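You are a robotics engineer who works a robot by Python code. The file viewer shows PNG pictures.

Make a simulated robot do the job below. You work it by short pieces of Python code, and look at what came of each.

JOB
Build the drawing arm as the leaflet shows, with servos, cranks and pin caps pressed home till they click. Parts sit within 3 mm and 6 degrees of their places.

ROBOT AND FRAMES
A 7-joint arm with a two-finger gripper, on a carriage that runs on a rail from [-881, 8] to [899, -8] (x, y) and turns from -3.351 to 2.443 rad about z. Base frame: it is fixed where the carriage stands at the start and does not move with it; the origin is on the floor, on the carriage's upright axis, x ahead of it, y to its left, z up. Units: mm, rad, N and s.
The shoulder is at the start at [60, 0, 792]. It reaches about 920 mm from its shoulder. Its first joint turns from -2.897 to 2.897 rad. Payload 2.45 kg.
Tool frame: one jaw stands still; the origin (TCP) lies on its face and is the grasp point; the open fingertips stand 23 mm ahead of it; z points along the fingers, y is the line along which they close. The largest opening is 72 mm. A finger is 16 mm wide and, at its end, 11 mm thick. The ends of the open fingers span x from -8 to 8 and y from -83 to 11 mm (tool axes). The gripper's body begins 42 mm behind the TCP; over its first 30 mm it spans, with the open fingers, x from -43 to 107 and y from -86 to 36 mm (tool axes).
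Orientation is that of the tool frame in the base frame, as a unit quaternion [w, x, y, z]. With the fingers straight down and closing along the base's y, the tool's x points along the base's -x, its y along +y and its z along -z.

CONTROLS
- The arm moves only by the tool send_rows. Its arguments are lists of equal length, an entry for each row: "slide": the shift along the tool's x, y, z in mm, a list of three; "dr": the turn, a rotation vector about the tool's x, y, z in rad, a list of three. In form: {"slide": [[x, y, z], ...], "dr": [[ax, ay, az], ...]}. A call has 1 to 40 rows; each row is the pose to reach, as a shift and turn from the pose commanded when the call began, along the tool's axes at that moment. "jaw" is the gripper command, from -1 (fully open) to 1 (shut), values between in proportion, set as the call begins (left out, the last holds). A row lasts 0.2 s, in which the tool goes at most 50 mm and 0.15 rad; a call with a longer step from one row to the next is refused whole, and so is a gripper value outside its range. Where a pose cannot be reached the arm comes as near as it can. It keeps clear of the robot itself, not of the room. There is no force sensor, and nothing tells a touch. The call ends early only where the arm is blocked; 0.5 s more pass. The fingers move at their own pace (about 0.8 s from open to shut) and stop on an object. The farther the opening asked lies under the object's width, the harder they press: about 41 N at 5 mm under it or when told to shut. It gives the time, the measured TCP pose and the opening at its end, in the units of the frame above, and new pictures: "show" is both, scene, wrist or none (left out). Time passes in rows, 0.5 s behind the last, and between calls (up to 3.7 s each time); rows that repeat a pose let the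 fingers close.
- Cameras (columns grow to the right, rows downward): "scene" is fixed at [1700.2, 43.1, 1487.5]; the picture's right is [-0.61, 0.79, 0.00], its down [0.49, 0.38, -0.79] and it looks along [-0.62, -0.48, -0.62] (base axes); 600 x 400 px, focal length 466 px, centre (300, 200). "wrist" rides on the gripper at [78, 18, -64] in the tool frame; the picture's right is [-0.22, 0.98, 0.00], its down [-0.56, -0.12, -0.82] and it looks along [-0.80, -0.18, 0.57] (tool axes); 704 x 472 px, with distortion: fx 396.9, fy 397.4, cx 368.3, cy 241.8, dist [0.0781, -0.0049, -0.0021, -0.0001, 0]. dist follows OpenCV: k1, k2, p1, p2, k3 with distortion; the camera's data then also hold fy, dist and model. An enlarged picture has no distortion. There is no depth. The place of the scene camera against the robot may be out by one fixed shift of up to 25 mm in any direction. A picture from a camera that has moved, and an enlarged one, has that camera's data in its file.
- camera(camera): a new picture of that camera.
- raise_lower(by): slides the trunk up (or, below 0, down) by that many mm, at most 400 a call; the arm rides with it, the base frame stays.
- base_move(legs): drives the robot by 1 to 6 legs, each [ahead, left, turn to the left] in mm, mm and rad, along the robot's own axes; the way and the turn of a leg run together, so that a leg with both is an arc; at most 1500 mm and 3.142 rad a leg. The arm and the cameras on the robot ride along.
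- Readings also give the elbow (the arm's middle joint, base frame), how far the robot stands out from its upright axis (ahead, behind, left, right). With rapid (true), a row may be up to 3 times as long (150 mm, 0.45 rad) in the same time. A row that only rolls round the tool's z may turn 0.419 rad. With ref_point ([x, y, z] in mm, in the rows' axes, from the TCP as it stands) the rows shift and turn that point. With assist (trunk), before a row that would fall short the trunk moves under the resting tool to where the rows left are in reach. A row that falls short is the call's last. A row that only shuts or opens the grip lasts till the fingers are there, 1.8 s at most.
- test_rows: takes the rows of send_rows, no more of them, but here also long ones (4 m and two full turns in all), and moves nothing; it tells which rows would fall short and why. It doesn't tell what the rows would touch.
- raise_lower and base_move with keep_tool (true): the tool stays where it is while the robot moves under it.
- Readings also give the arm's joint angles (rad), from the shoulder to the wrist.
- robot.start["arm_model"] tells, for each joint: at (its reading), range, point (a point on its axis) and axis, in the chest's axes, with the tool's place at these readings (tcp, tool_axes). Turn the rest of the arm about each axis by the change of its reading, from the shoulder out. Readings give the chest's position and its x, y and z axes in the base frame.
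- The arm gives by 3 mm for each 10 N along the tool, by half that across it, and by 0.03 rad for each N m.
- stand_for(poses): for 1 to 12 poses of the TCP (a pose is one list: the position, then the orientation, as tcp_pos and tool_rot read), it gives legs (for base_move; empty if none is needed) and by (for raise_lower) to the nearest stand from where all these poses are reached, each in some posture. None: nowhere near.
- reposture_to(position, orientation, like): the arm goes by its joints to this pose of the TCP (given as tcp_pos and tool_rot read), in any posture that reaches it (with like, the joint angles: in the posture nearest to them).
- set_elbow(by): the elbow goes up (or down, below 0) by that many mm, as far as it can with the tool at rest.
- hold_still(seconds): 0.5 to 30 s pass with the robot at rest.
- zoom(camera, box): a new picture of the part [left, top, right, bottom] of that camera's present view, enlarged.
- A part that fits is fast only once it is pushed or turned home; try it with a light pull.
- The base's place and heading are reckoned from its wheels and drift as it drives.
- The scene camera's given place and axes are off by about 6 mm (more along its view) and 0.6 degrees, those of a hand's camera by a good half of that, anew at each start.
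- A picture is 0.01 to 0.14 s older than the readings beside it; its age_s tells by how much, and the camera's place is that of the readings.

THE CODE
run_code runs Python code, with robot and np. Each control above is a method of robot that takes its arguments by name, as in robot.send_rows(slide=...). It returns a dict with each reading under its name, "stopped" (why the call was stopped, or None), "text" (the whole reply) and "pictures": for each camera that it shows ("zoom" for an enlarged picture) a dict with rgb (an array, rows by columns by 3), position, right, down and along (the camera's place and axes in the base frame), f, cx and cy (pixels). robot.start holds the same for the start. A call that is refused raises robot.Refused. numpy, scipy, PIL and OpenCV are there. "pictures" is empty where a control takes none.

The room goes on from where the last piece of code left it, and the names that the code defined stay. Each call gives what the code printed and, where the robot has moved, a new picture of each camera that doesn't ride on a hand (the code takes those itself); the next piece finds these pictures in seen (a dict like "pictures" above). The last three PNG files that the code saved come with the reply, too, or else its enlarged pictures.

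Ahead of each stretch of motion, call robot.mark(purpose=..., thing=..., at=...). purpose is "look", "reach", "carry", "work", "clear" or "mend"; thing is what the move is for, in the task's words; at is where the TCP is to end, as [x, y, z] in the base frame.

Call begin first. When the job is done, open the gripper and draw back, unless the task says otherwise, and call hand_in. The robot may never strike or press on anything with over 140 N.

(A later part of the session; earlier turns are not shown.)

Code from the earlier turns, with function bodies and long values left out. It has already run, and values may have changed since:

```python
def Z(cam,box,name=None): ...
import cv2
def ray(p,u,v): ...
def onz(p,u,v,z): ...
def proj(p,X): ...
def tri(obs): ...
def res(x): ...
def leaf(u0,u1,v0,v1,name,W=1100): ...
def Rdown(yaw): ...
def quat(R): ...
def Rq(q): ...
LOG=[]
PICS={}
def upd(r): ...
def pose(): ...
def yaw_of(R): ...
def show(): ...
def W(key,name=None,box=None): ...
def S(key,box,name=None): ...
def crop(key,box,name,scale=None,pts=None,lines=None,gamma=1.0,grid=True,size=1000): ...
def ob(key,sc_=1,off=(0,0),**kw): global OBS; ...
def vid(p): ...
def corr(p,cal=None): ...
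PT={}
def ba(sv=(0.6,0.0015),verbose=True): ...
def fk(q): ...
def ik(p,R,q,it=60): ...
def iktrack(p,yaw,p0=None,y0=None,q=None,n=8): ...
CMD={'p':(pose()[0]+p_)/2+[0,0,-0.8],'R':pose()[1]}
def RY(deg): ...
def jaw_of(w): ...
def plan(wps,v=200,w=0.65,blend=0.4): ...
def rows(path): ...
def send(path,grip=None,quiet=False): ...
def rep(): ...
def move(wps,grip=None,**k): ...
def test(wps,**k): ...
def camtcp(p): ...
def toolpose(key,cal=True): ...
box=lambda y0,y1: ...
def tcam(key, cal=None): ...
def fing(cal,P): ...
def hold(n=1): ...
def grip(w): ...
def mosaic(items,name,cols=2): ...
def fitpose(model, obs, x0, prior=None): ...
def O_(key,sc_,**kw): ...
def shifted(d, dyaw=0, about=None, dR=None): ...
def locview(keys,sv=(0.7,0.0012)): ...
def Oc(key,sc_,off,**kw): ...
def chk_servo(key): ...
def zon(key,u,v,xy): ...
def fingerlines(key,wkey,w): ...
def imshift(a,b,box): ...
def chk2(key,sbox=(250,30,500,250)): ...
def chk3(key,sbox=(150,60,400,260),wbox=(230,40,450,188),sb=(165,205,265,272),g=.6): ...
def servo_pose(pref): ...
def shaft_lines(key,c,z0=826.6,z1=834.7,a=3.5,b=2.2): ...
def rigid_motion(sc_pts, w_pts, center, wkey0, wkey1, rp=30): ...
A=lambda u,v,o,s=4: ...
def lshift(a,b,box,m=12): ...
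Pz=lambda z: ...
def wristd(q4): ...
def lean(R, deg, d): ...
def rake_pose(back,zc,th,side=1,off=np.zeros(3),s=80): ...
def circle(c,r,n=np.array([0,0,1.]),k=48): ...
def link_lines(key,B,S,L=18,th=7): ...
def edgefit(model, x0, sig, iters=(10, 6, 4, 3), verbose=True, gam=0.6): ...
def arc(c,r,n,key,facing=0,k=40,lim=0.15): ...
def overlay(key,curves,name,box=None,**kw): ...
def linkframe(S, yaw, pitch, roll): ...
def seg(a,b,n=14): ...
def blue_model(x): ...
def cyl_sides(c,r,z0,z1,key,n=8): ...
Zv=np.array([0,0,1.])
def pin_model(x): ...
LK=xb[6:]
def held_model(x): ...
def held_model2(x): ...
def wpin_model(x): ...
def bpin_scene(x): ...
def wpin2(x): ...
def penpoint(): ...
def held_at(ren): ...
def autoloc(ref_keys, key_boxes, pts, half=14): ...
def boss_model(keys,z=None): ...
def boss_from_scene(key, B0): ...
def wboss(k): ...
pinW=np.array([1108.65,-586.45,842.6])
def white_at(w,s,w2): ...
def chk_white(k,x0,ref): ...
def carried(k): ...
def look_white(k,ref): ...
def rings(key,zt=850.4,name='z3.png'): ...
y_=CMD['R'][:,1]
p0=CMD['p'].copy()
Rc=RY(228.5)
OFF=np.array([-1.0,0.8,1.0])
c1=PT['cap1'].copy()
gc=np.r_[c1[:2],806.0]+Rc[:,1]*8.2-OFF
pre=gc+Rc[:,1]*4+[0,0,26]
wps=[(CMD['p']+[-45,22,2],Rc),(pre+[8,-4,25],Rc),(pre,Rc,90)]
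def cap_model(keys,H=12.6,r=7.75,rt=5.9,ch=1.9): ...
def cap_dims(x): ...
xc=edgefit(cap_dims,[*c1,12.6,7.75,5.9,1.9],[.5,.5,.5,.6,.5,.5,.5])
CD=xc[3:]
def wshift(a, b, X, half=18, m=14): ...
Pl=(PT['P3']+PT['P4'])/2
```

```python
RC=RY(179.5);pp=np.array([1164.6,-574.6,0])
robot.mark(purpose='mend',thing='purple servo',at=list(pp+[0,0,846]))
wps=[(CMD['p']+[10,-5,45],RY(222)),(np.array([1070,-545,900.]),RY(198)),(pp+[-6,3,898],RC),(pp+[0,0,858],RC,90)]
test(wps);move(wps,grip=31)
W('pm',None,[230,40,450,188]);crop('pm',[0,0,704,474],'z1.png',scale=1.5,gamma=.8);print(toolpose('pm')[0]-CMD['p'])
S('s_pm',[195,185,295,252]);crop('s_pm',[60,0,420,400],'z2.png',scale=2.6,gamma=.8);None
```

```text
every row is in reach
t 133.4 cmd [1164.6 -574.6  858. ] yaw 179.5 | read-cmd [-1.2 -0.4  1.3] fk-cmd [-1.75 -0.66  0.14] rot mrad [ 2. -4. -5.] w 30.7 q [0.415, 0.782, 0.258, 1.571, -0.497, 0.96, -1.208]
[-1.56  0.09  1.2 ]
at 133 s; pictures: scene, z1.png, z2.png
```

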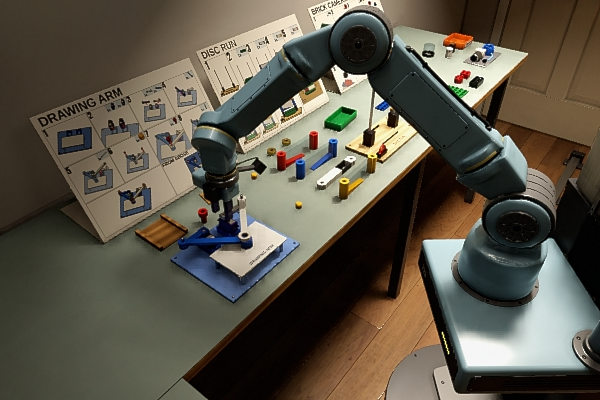

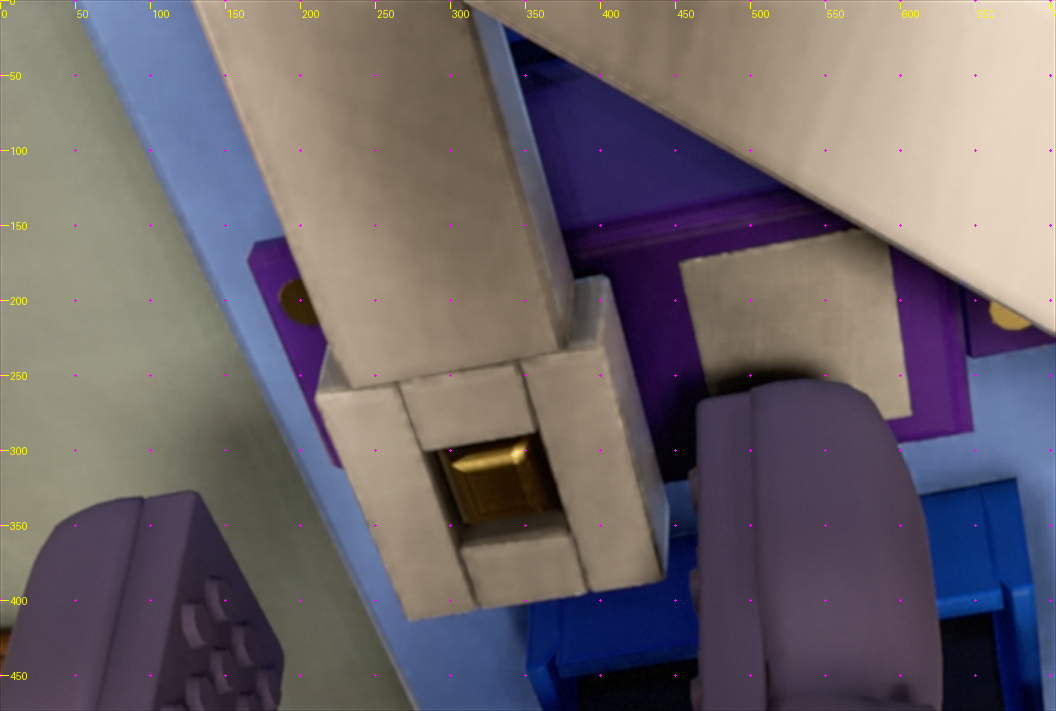

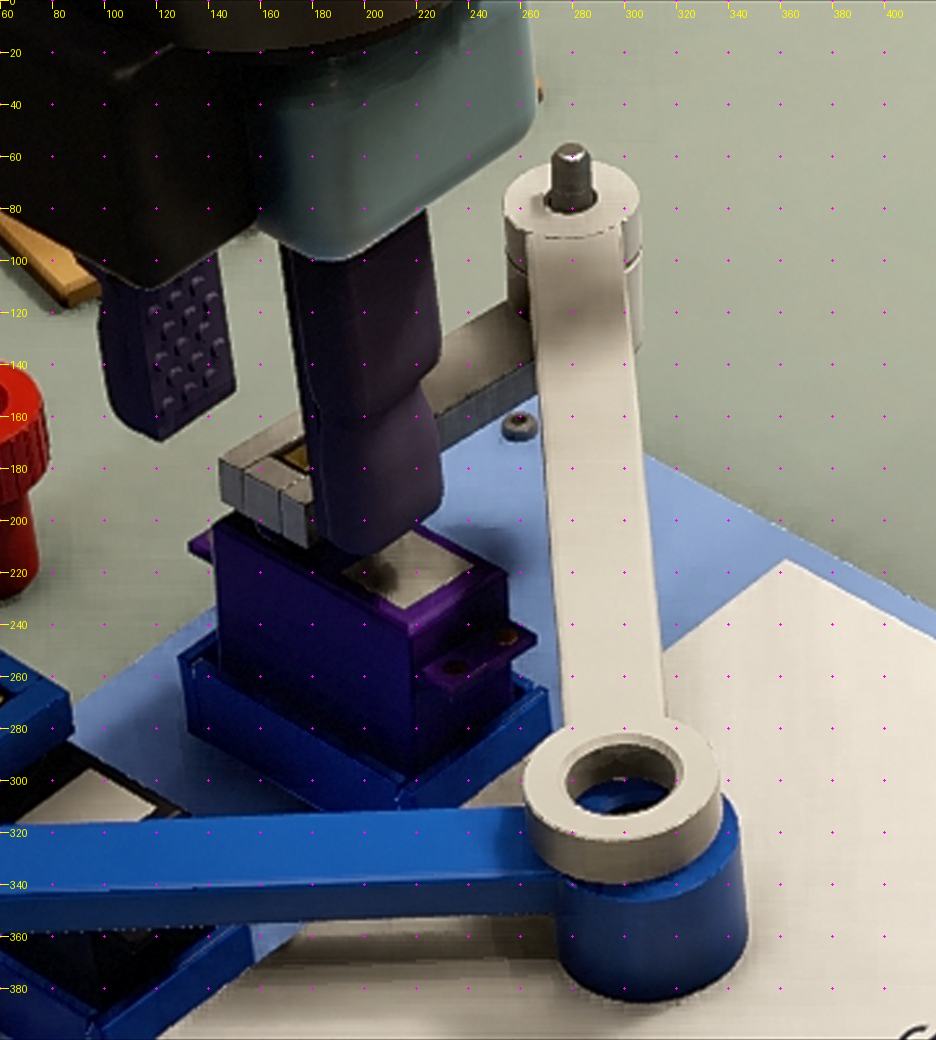

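```python
robot.mark(purpose='work',thing='purple servo',at=list(pp+[0,0,846]))
move([(pp+[-1,0,850],None,25),(pp+[0.8,0,846],None,10),(pp+[0.8,0,837],None,14)],blend=0.2)
def state(k,show=True):
    S('s_'+k,[195,185,295,252]);S('s_'+k+'L',[165,205,265,272])
    print('purple ear',wshift('s_p1','s_'+k,(PT['Pe3']+PT['Pe4'])/2,16),'white pin',wshift('s_wp','s_'+k,pinW+[0,0,15],9),'black label',wshift('s_c1','s_'+k+'L',PT['K1']+[3,3,0],12),'blue hub',wshift('s_c1','s_'+k+'L',PT['KS'],20))
    if show: crop('s_'+k,[60,0,420,400],'z2.png',scale=2.6,gamma=.8)
state('pn');W('pn',None,[230,40,450,188]);crop('pn',[0,0,704,474],'z1.png',scale=1.5,gamma=.8);print(toolpose('pn')[0]-CMD['p'])
```

```text
t 135.3 cmd [1165.4 -574.6  837. ] yaw 179.5 | read-cmd [0.7 0.3 9.9] fk-cmd [ 0.14 -1.26  9.5 ] rot mrad [-0. -6. -5.] w 30.7 q [0.41, 0.801, 0.255, 1.574, -0.492, 0.927, -1.19]
purple ear (array([ 0.06, -0.11]), 0.58) white pin (array([ 0.81, -0.07]), 0.71) black label (array([0.05, 0.06]), 0.96) blue hub (array([-0.06, -0.01]), 0.92)
[ 0.71 -0.05 10.89]
at 135 s; pictures: scene, z2.png, z1.png
```

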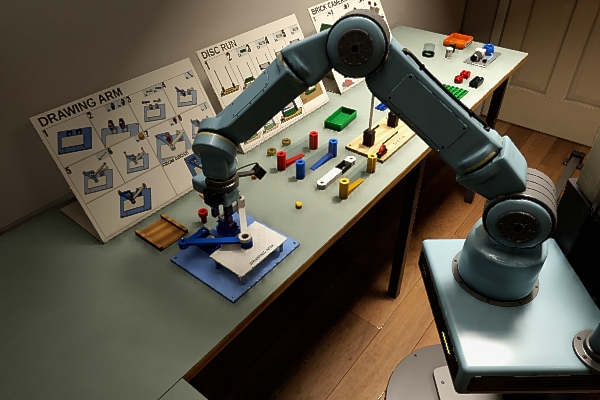

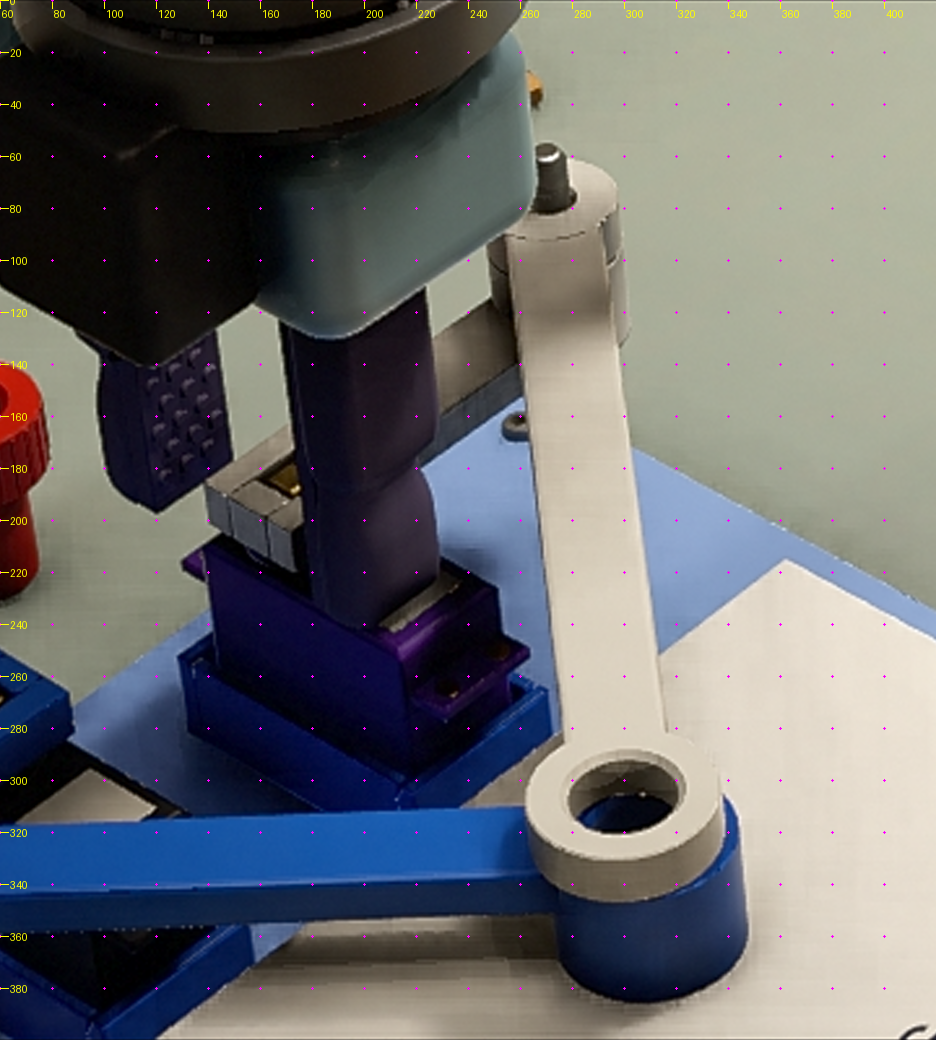

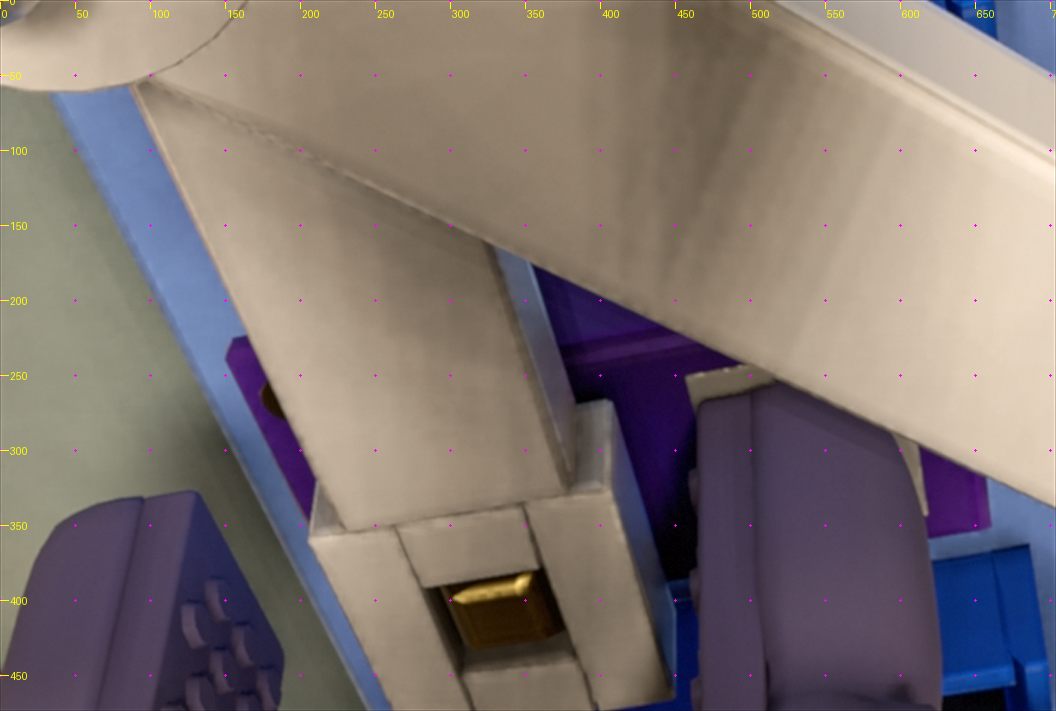

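```python
robot.mark(purpose='clear',thing='purple servo',at=[1165,-575,900])
r=move([(np.array([1165.4,-574.6,850.]),None,40),(np.array([1165.4,-574.6,900.]),None,120)])
state('po')
```

```text
t 136.9 cmd [1165.4 -574.6  900. ] yaw 179.5 | read-cmd [-0.4 -0.7  0.3] fk-cmd [-0.64 -1.02 -0.22] rot mrad [ 2. -4. -3.] w 30.7 q [0.417, 0.724, 0.267, 1.539, -0.504, 1.063, -1.257]
purple ear (array([-0.12, -0.03]), 0.65) white pin (array([-0.02, -0.17]), 0.95) black label (array([ 0.03, -0.1 ]), 0.98) blue hub (array([0.1 , 0.05]), 0.93)
at 137 s; pictures: scene, z2.png
```

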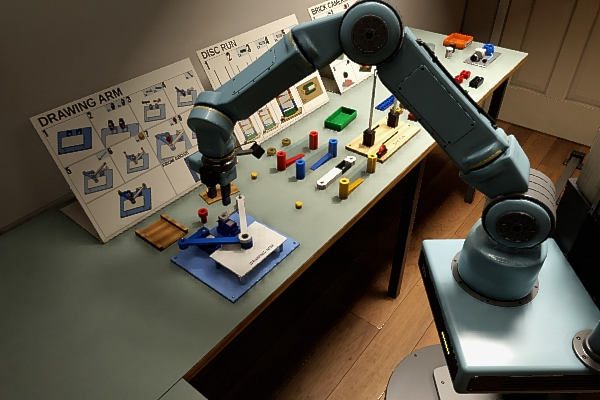

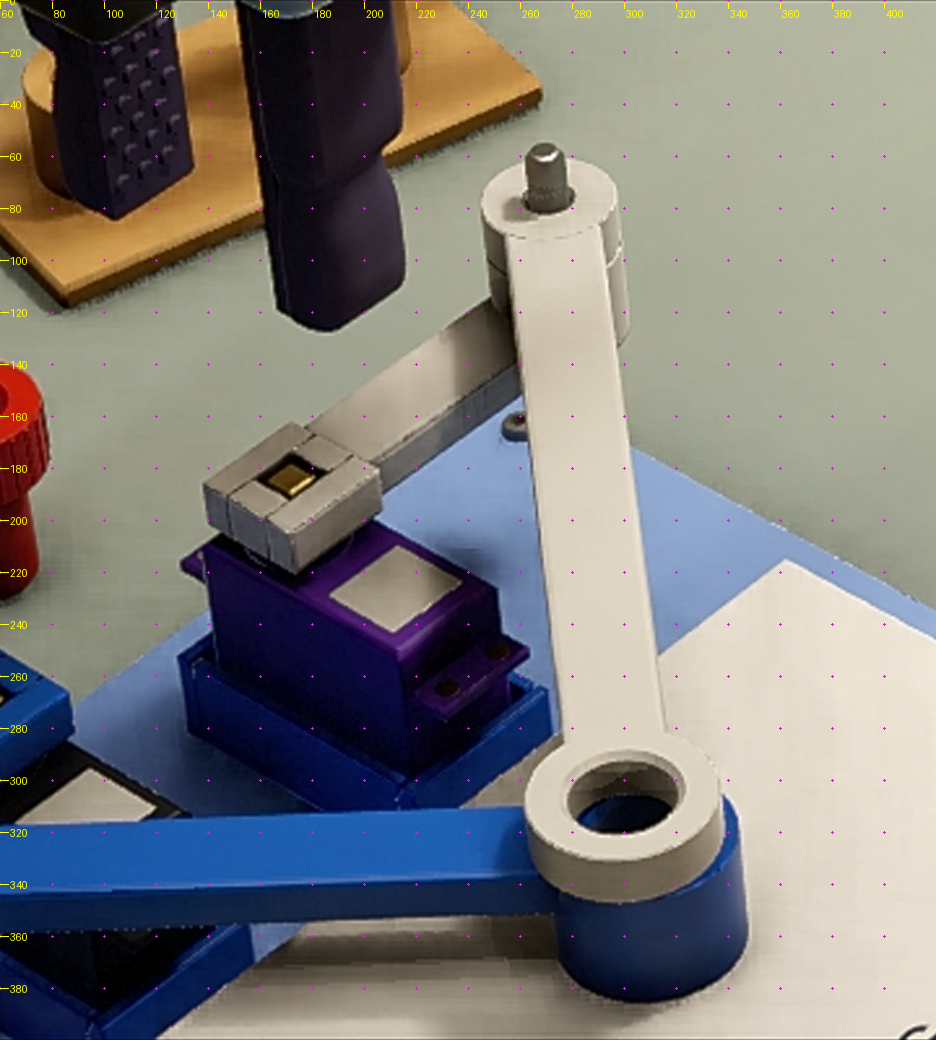

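```python
robot.mark(purpose='reach',thing='yellow pin cap',at=[980,-508,805])
r=move([(np.array([1070,-541,897.]),RY(205)),(np.array([990,-510,865.]),RY(228)),(np.array([979,-507.3,833.]),RY(228))],grip=28)
W('da0','z1.png');S('s_da',[270,180,330,220],'z2.png')
tp,tR=toolpose('da0');print(tp,tR[:,1],PT['cap1'],CD if 'CD' in globals() else None)
c=proj(corr('da0'),PT['cap1']);print(c)
W('da','z3.png',[int(c[0]-90),int(c[1]-60),int(c[0]+90),int(c[1]+60)]);
```

```text
t 139.4 cmd [ 979.  -507.3  833. ] yaw -132.0 | read-cmd [-2.6  1.7  0.7] fk-cmd [-2.35  1.37 -0.66] rot mrad [-1. -3. -2.] w 27.8 q [0.883, 0.654, 0.414, 2.032, -0.646, 0.639, -2.033]
[ 978.07 -505.74  833.95] [-0.74  0.67 -0.  ] [ 986.16 -513.75  793.2 ] [12.32  7.89  7.31  0.66]
[342.7  114.18]
at 139 s; pictures: scene, z1.png, z2.png, z3.png
```

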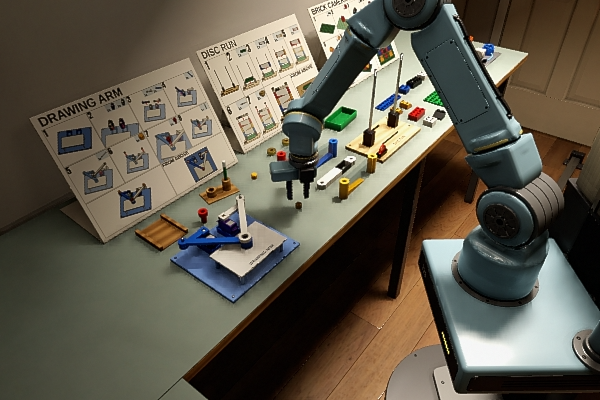

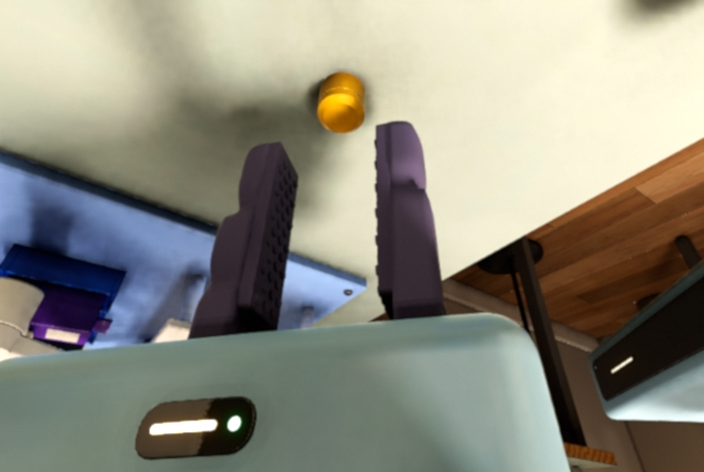

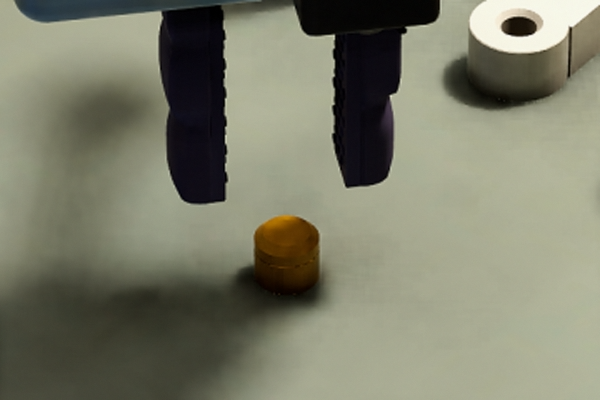

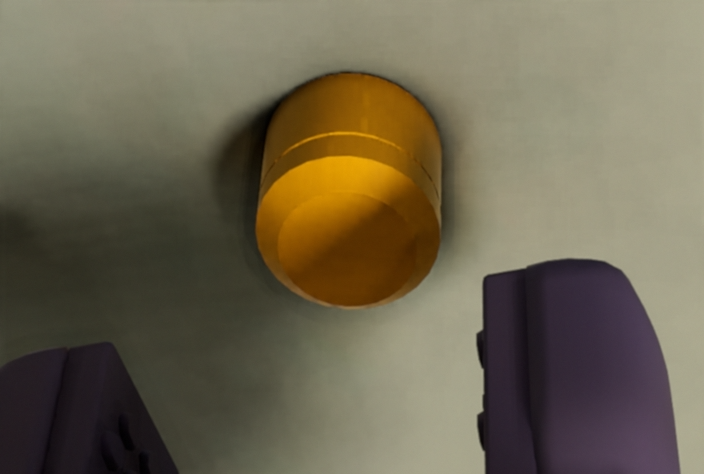

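```python
m=cap_model(['da','s_da'],*CD)
x=edgefit(m,PT['cap1'],[2,2,2],iters=(20,10,5,3))
m1=cap_model(['da'],*CD);x1=edgefit(m1,x,[2,2,.05],iters=(20,10,5,3))
overlay('da',m1(x1),'z1.png',[200,30,520,350],scale=3,grid=False)
tp,tR=toolpose('da');print('in tool',tR.T@(x-tp),tR.T@(x1-tp),'tp',tp,'cmd',CMD['p'])
c=proj(corr('s_da'),x);overlay('s_da',m(x),'z2.png',[c[0]-70,c[1]-50,c[0]+70,c[1]+70],scale=6,grid=False)
```

```text
fit [ 986.95 -513.26  792.71] med res mm 0.09 n 122
fit [ 987.37 -513.67  792.71] med res mm 0.07 n 65
in tool [ -0.39 -11.58  41.26] [ -0.36 -12.17  41.26] tp [ 978.07 -505.74  833.95] cmd [ 979.  -507.3  833. ]
at 139 s; pictures: z1.png, z2.png
```

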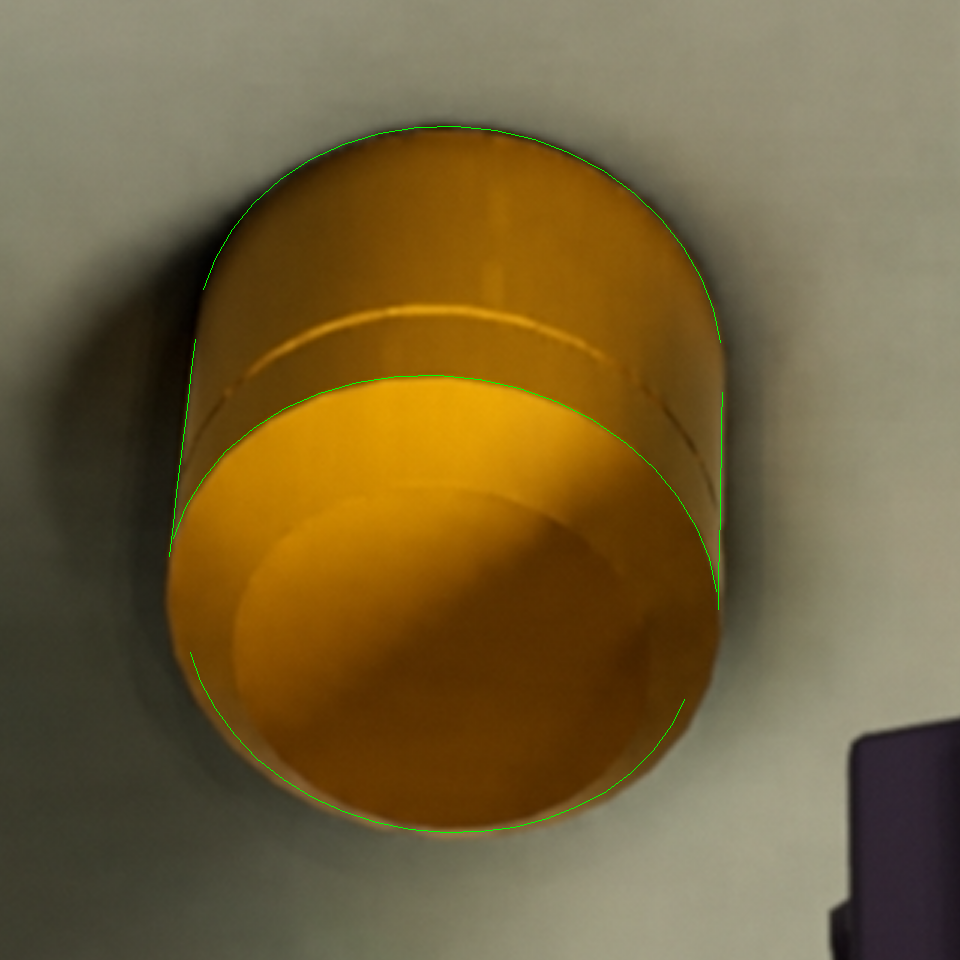

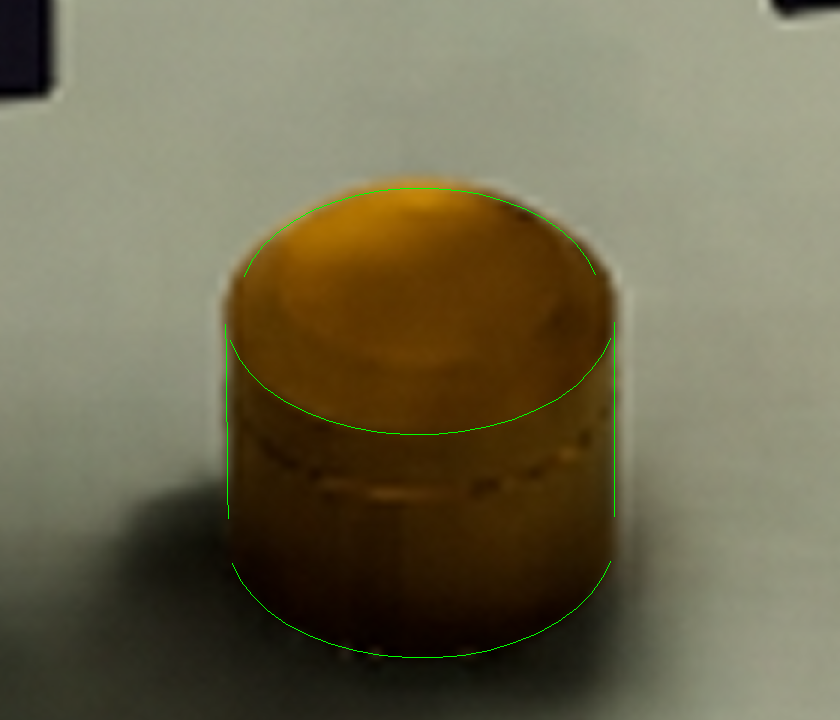

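```python
ty=CMD['R'][:,1];tx=CMD['R'][:,0]
g=CMD['p']-3.3*ty-0.3*tx;g[2]=805.2
robot.mark(purpose='reach',thing='yellow pin cap',at=g.round(0).tolist())
r=move([(g+[0,0,12],None,80),(g,None,50)])
W('db0','z1.png');tp,tR=toolpose('db0');print(tp,tR.T@(x-tp))
r=grip(9)
W('dg0');W('dg','z2.png',[260,90,440,210]);S('s_dg',[270,180,330,220],'z3.png');
```

```text
t 140.6 cmd [ 981.65 -509.29  805.2 ] yaw -132.0 | read-cmd [-1.05  0.09  1.4 ] fk-cmd [-1.57  0.4   0.67] rot mrad [-2. -1. -2.] w 27.8 q [0.846, 0.709, 0.375, 2.028, -0.667, 0.574, -1.977]
[ 980.4  -507.88  807.91] [-0.36 -8.48 15.19]
t 141.8 cmd [ 981.65 -509.29  805.2 ] yaw -132.0 | read-cmd [-0.95  0.09  1.3 ] fk-cmd [-1.57  0.4   0.67] rot mrad [-2. -1. -2.] w 14.7 q [0.846, 0.709, 0.375, 2.028, -0.667, 0.574, -1.977]
at 142 s; pictures: scene, z1.png, z2.png, z3.png
```

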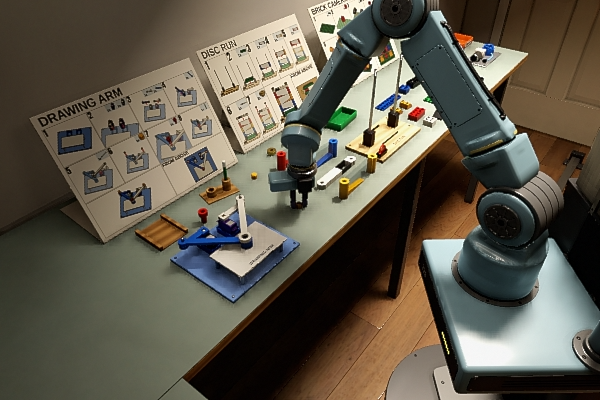

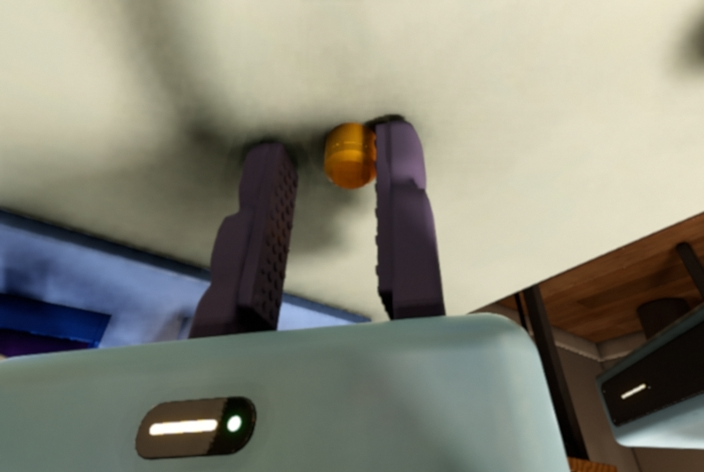

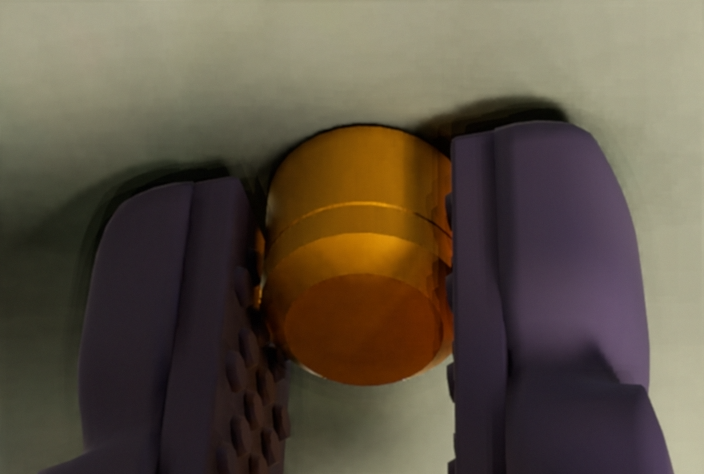

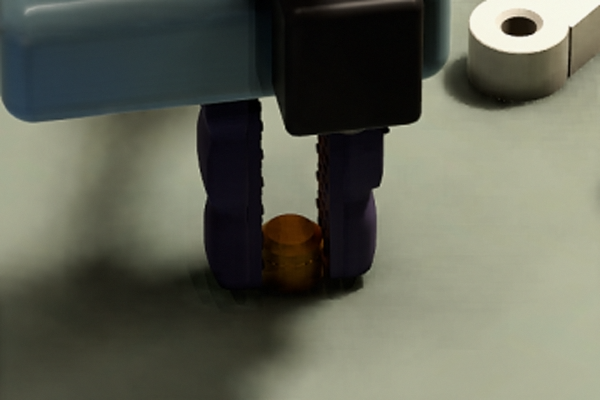

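```python
h=np.array([1103.3,-581.7,891.])
robot.mark(purpose='carry',thing='yellow pin cap onto the white crank pin',at=[1103,-582,880])
r=move([(g+[0,0,25],None,100),(np.array([1040,-544,890.]),None),(h+[-8,5,6],None),(h,None,50)])
W('dh0');c=proj(corr('dh0'),[*pinW[:2],862]);print(c)
W('dh','z1.png',[int(c[0]-105),int(c[1]-70),int(c[0]+105),int(c[1]+70)]);S('s_dh',[211,175,271,215],'z2.png');print(toolpose('dh')[0],pinW)
```

```text
t 143.9 cmd [1103.3 -581.7  891. ] yaw -132.0 | read-cmd [-0.3  0.6  0.8] fk-cmd [-0.45  1.06 -0.59] rot mrad [-2. -1. -2.] w 14.7 q [0.649, 0.73, 0.456, 1.623, -0.665, 1.028, -2.061]
[353.2  134.04]
[1103.79 -580.99  891.78] [1108.65 -586.45  842.6 ]
at 144 s; pictures: scene, z1.png, z2.png
```

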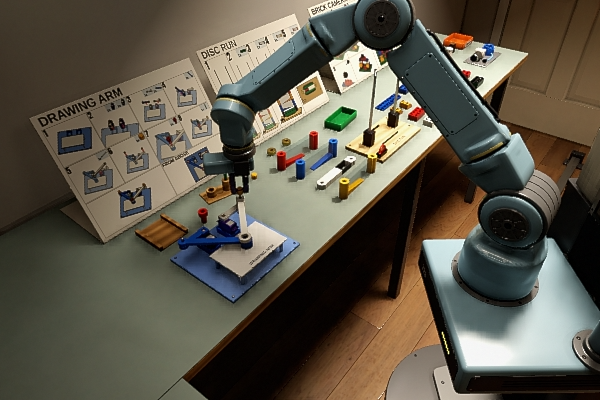

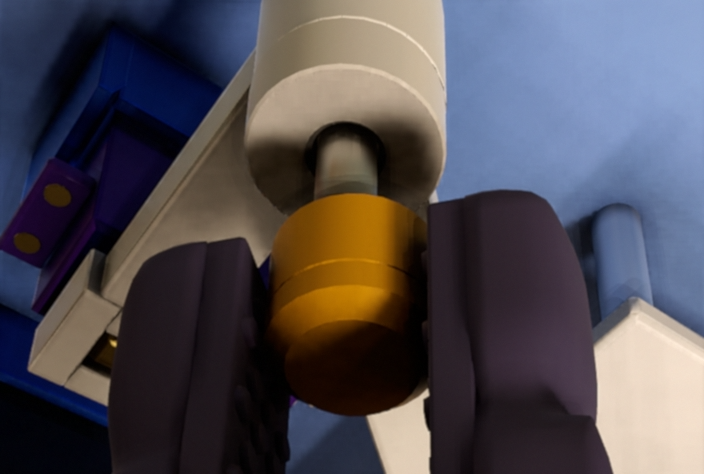

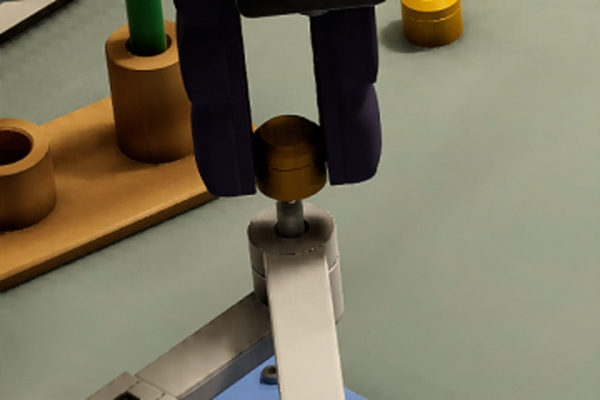

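```python
# better cap model, origin = bottom centre
def capm(keys,c,r=7.89,hs=11.66,H=13.5,rt=5.9,sides=True,ax=Zv):
    o=[]
    for k in keys:
        o+=[(k,arc(c,r,ax,k,1)),(k,arc(c+ax*hs,r,ax,k,1)),(k,arc(c+ax*H,rt,ax,k,1)),(k,arc(c+ax*H,rt,ax,k,-1))]
        if sides: o+=cyl_sides(c,r,c[2]+1,c[2]+hs-.5,k)
    return o
mm_=lambda x:capm(['da','s_da'],x[:3],*x[3:])
xc=edgefit(mm_,[987.1,-513.4,780.4,7.89,11.66,13.5,5.9],[1,1,1,.3,1,1,1],iters=(10,6,4,3))
overlay('da',mm_(xc),'z1.png',[200,30,520,350],scale=3,grid=False)
```

```text
fit [ 987.31 -513.64  780.42    7.91   11.83   13.77    5.91] med res mm 0.04 n 153
at 144 s; pictures: z1.png
```

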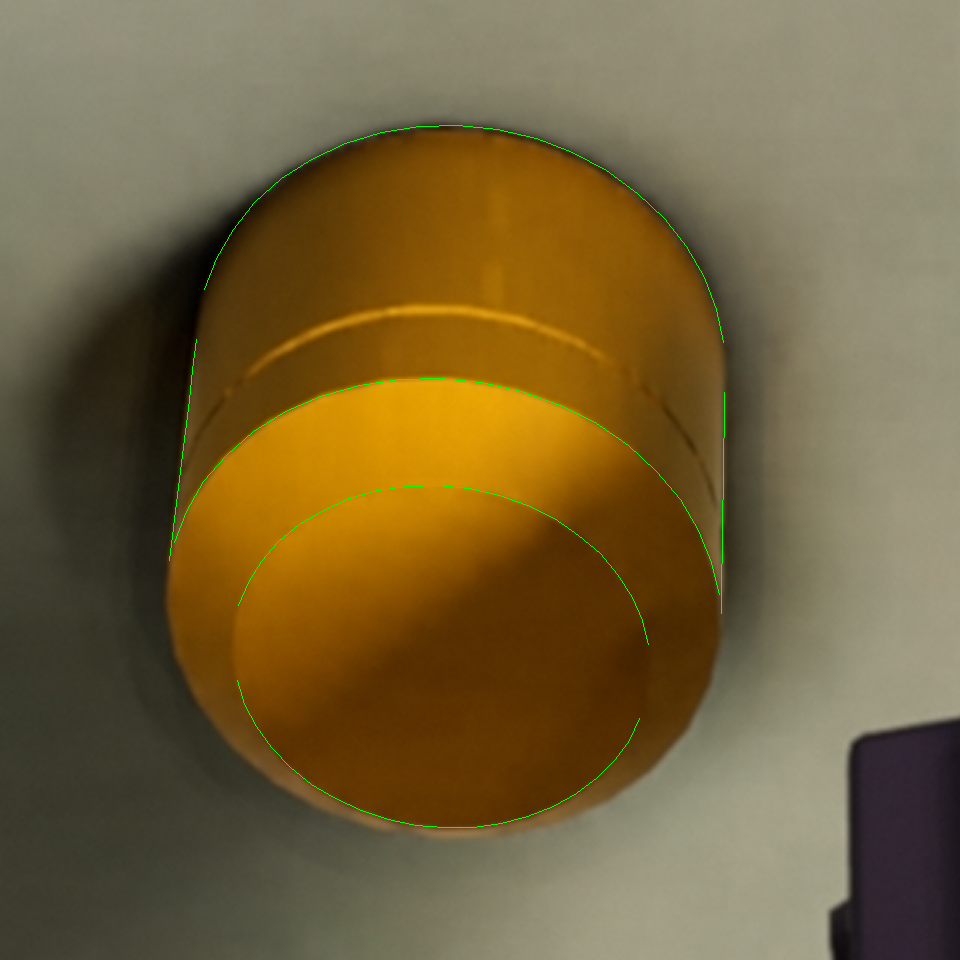

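```python
CP=xc[3:].copy()
def capheld(keys,c):
    r,hs,H,rt=CP;o=[]
    for k in keys:
        sub=lambda P:P[2:-2]
        o+=[(k,sub(arc(c,r,Zv,k,1))),(k,sub(arc(c+Zv*hs,r,Zv,k,1))),(k,arc(c+Zv*H,rt,Zv,k,1)),(k,arc(c+Zv*H,rt,Zv,k,-1))]
    return o
def bossm(keys,c,rS,hl=7.7):
    o=[]
    for k in keys:
        o+=cyl_sides(c,rS,c[2]-7,c[2]-1,k,10)+cyl_sides(c,2.97,c[2]+1,c[2]+4,k,6)
        if PICS[k]['cam']=='wrist': o+=[(k,arc(c,rS,Zv,k,1)),(k,arc(c-Zv*hl,rS,Zv,k,1))]
        else: o+=[(k,arc(c,rS,Zv,k,1))]
    return o
print(LK)
ks=['dh','s_dh']
tp,tR=toolpose('dh');c0=tp+tR@[-0.4,-7.5,27.5]
c=edgefit(lambda x:capheld(ks,x),c0,[1,1,1],iters=(12,8,4,3))
b=edgefit(lambda x:bossm(ks,x,LK[2]),[*pinW[:2],850.3],[1,1,1],iters=(12,8,4,3))
print('cap in tool',tR.T@(c-tp),'cap-boss',c-b,'in tool axes',tR.T@(c-b))
for k in ks:
    c1=edgefit(lambda x:capheld([k],x),c,[1,1,.02],iters=(6,4,3),verbose=False);b1=edgefit(lambda x:bossm([k],x,LK[2]),b,[1,1,.02],iters=(6,4,3),verbose=False);print(k,c1,b1,tR.T@(c1-b1))
overlay('dh',capheld(ks,c)+bossm(ks,b,LK[2]),'z1.png',[180,0,520,430],scale=2.3,grid=False,gamma=.7)
overlay('s_dh',capheld(ks,c)+bossm(ks,b,LK[2]),'z2.png',[220,100,370,300],scale=5,grid=False,gamma=.7)
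```

```text
[130.16  12.75   9.98   7.95   3.78   6.49   7.61  19.24]
fit [1108.89 -585.68  865.2 ] med res mm 0.06 n 122
fit [1108.9  -587.34  850.79] med res mm 0.07 n 91
cap in tool [ 0.07 -7.02 26.55] cap-boss [-0.01  1.66 14.42] in tool axes [ -1.24   1.17 -14.41]
dh [1108.94 -585.73  865.2 ] [1108.91 -587.34  850.79] [ -1.23   1.11 -14.41]
s_dh [1108.39 -585.26  865.2 ] [1108.57 -586.8   850.79] [ -1.03   1.21 -14.41]
at 144 s; pictures: z1.png, z2.png
```

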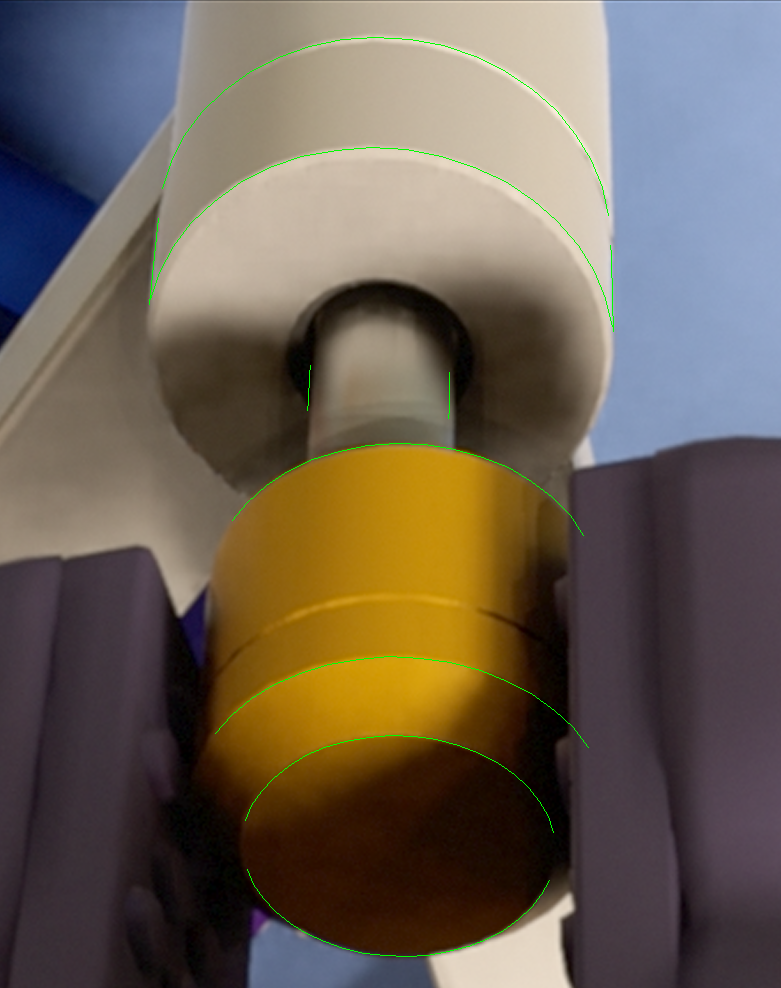

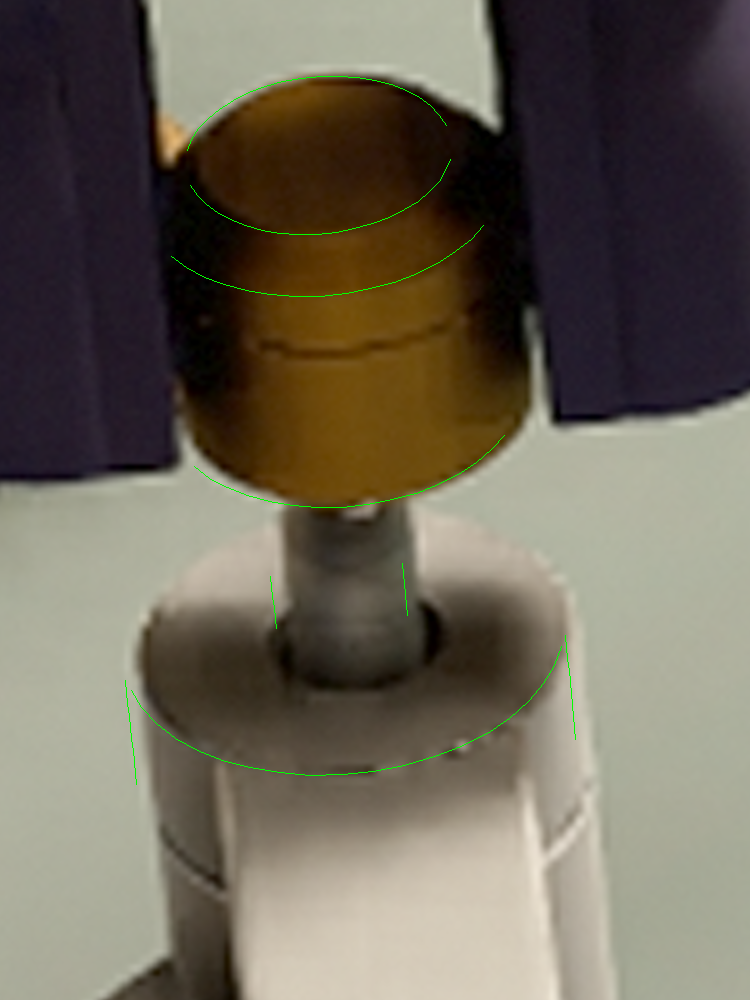

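```python
def capchk(k,pin,zb,sbox,cin):
    W(k+'0');cc=proj(corr(k+'0'),[*pin[:2],zb+11]);W(k,None,[int(cc[0]-105),int(cc[1]-70),int(cc[0]+105),int(cc[1]+70)]);S('s_'+k,sbox)
    return capfit(k,pin,zb,cin)
def capfit(k,pin,zb,cin):
    ks=[k,'s_'+k];tp,tR=toolpose(k);c0=tp+tR@cin
    c=edgefit(lambda x:capheld(ks,x),c0,[1,1,1],iters=(12,8,4,3),verbose=False)
    b=edgefit(lambda x:bossm(ks,x,LK[2]),[*pin[:2],zb],[1,1,1],iters=(12,8,4,3),verbose=False)
    print('cap',c,'boss',b,'cap in tool',tR.T@(c-tp),'cap-boss',c-b,'tool axes',tR.T@(c-b))
    for kk,nm,sc,hw in((k,'z1.png',2.2,(170,210)),('s_'+k,'z2.png',5,(75,100))):
        q=proj(corr(kk),(c+b)/2+[0,0,4]);overlay(kk,capheld(ks,c)+bossm(ks,b,LK[2]),nm,[q[0]-hw[0],q[1]-hw[1],q[0]+hw[0],q[1]+hw[1]],scale=sc,grid=False,gamma=.7)
    return c,b
cin=np.array([0.07,-7.02,26.55])
r=move([(CMD['p']+[-0.1,-1.5,-3.7],None,20)])
c,b=capchk('di',pinW,850.6,[211,175,271,215],cin)
```

```text
t 144.7 cmd [1103.2 -583.2  887.3] yaw -132.0 | read-cmd [-1.   1.   0.4] fk-cmd [-1.87  0.71 -0.05] rot mrad [-2. -1. -2.] w 14.7 q [0.651, 0.737, 0.454, 1.62, -0.665, 1.023, -2.059]
cap [1107.06 -586.5   861.48] boss [1108.53 -586.79  850.74] cap in tool [-0.24 -7.25 26.94] cap-boss [-1.47  0.29 10.74] tool axes [  0.76   1.31 -10.74]
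at 145 s; pictures: scene, z1.png, z2.png
```

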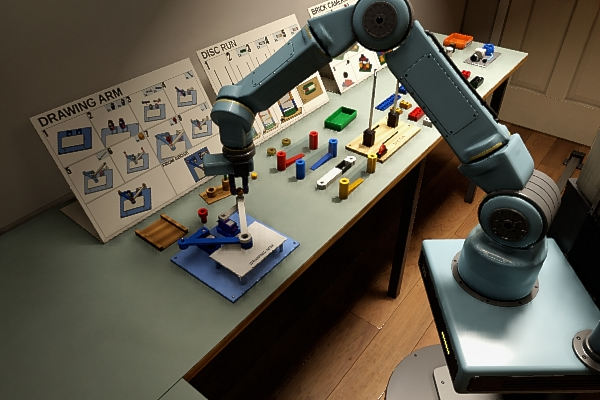

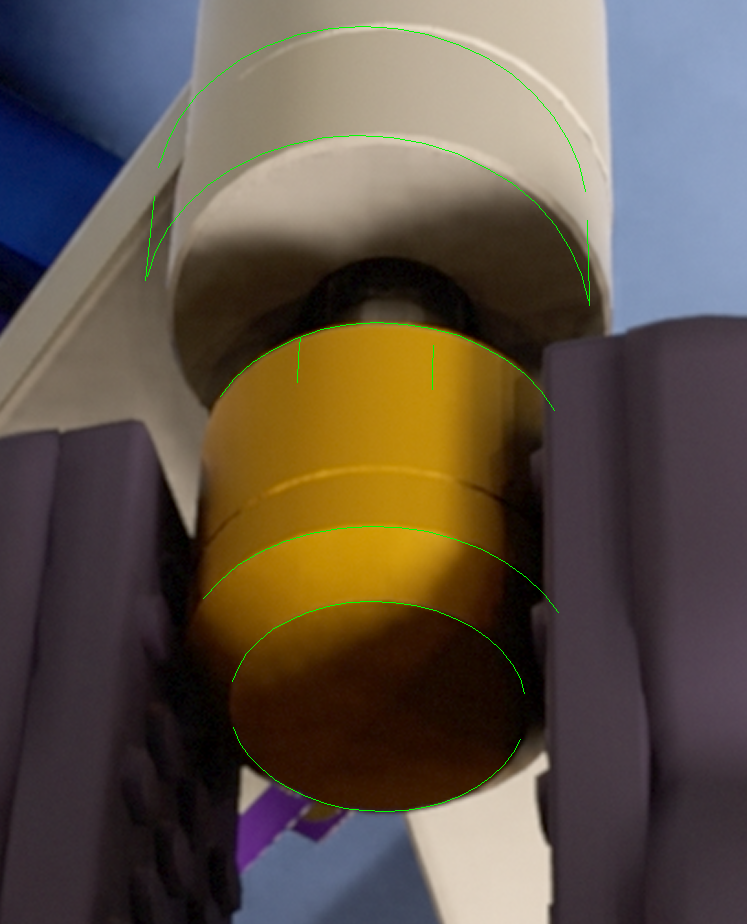

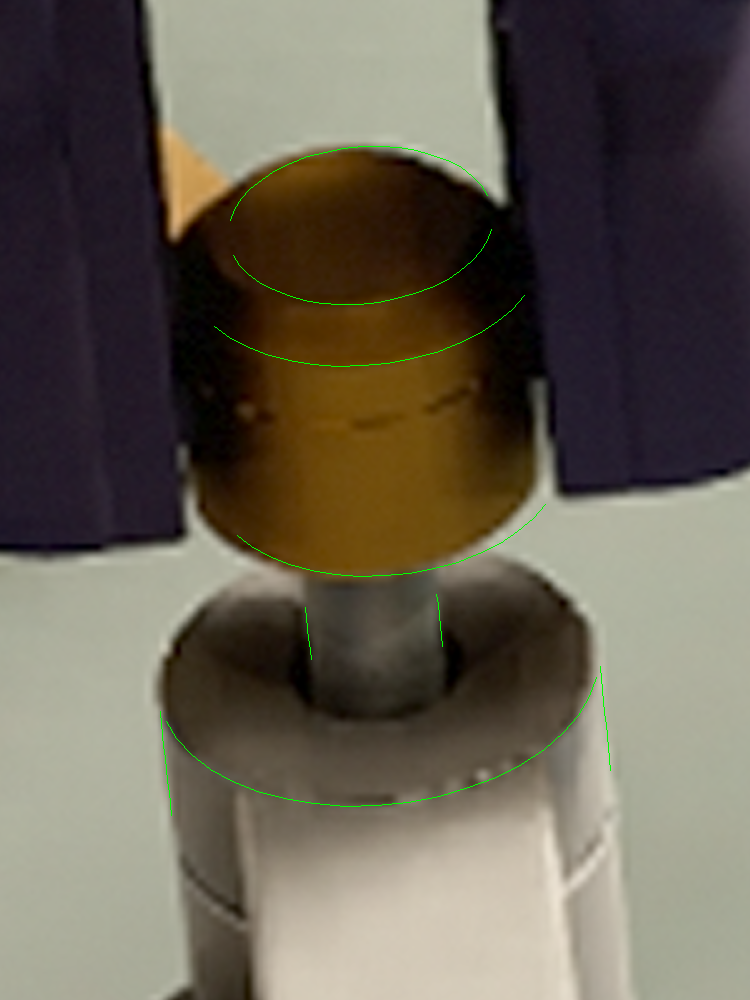

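```python
def capfit(k,pin,zb,cin,pinvis=False):
    tp,tR=toolpose(k);c0=tp+tR@cin;res=[]
    for kk,nm,sc,hw in((k,'z1.png',2.2,(170,210)),('s_'+k,'z2.png',5,(75,100))):
        def bm(x):
            o=bossm([kk],x,LK[2])
            return o if (pinvis or kk!=k) else o[:2]+o[4:]
        c=edgefit(lambda x:capheld([kk],x),c0,[1.5,1.5,.02],iters=(20,12,8,4,3),verbose=False)
        b=edgefit(bm,[*pin[:2],zb],[1.5,1.5,.02],iters=(20,12,8,4,3),verbose=False)
        print(kk,'cap',c,'boss',b,'cap-boss',c-b,'tool axes',tR.T@(c-b));res.append(c-b)
        q=proj(corr(kk),(c+b)/2+[0,0,4]);overlay(kk,capheld([kk],c)+bm(b),nm,[q[0]-hw[0],q[1]-hw[1],q[0]+hw[0],q[1]+hw[1]],scale=sc,grid=False,gamma=.7)
    return res
capfit('di',pinW,850.6,cin);
```

```text
di cap [1106.73 -586.66  861.87] boss [1108.1  -586.02  850.6 ] cap-boss [-1.37 -0.64 11.27] tool axes [  1.38   0.61 -11.27]
s_di cap [1108.07 -586.8   861.87] boss [1108.42 -586.91  850.6 ] cap-boss [-0.35  0.11 11.27] tool axes [  0.14   0.36 -11.27]
at 145 s; pictures: z1.png, z2.png
```

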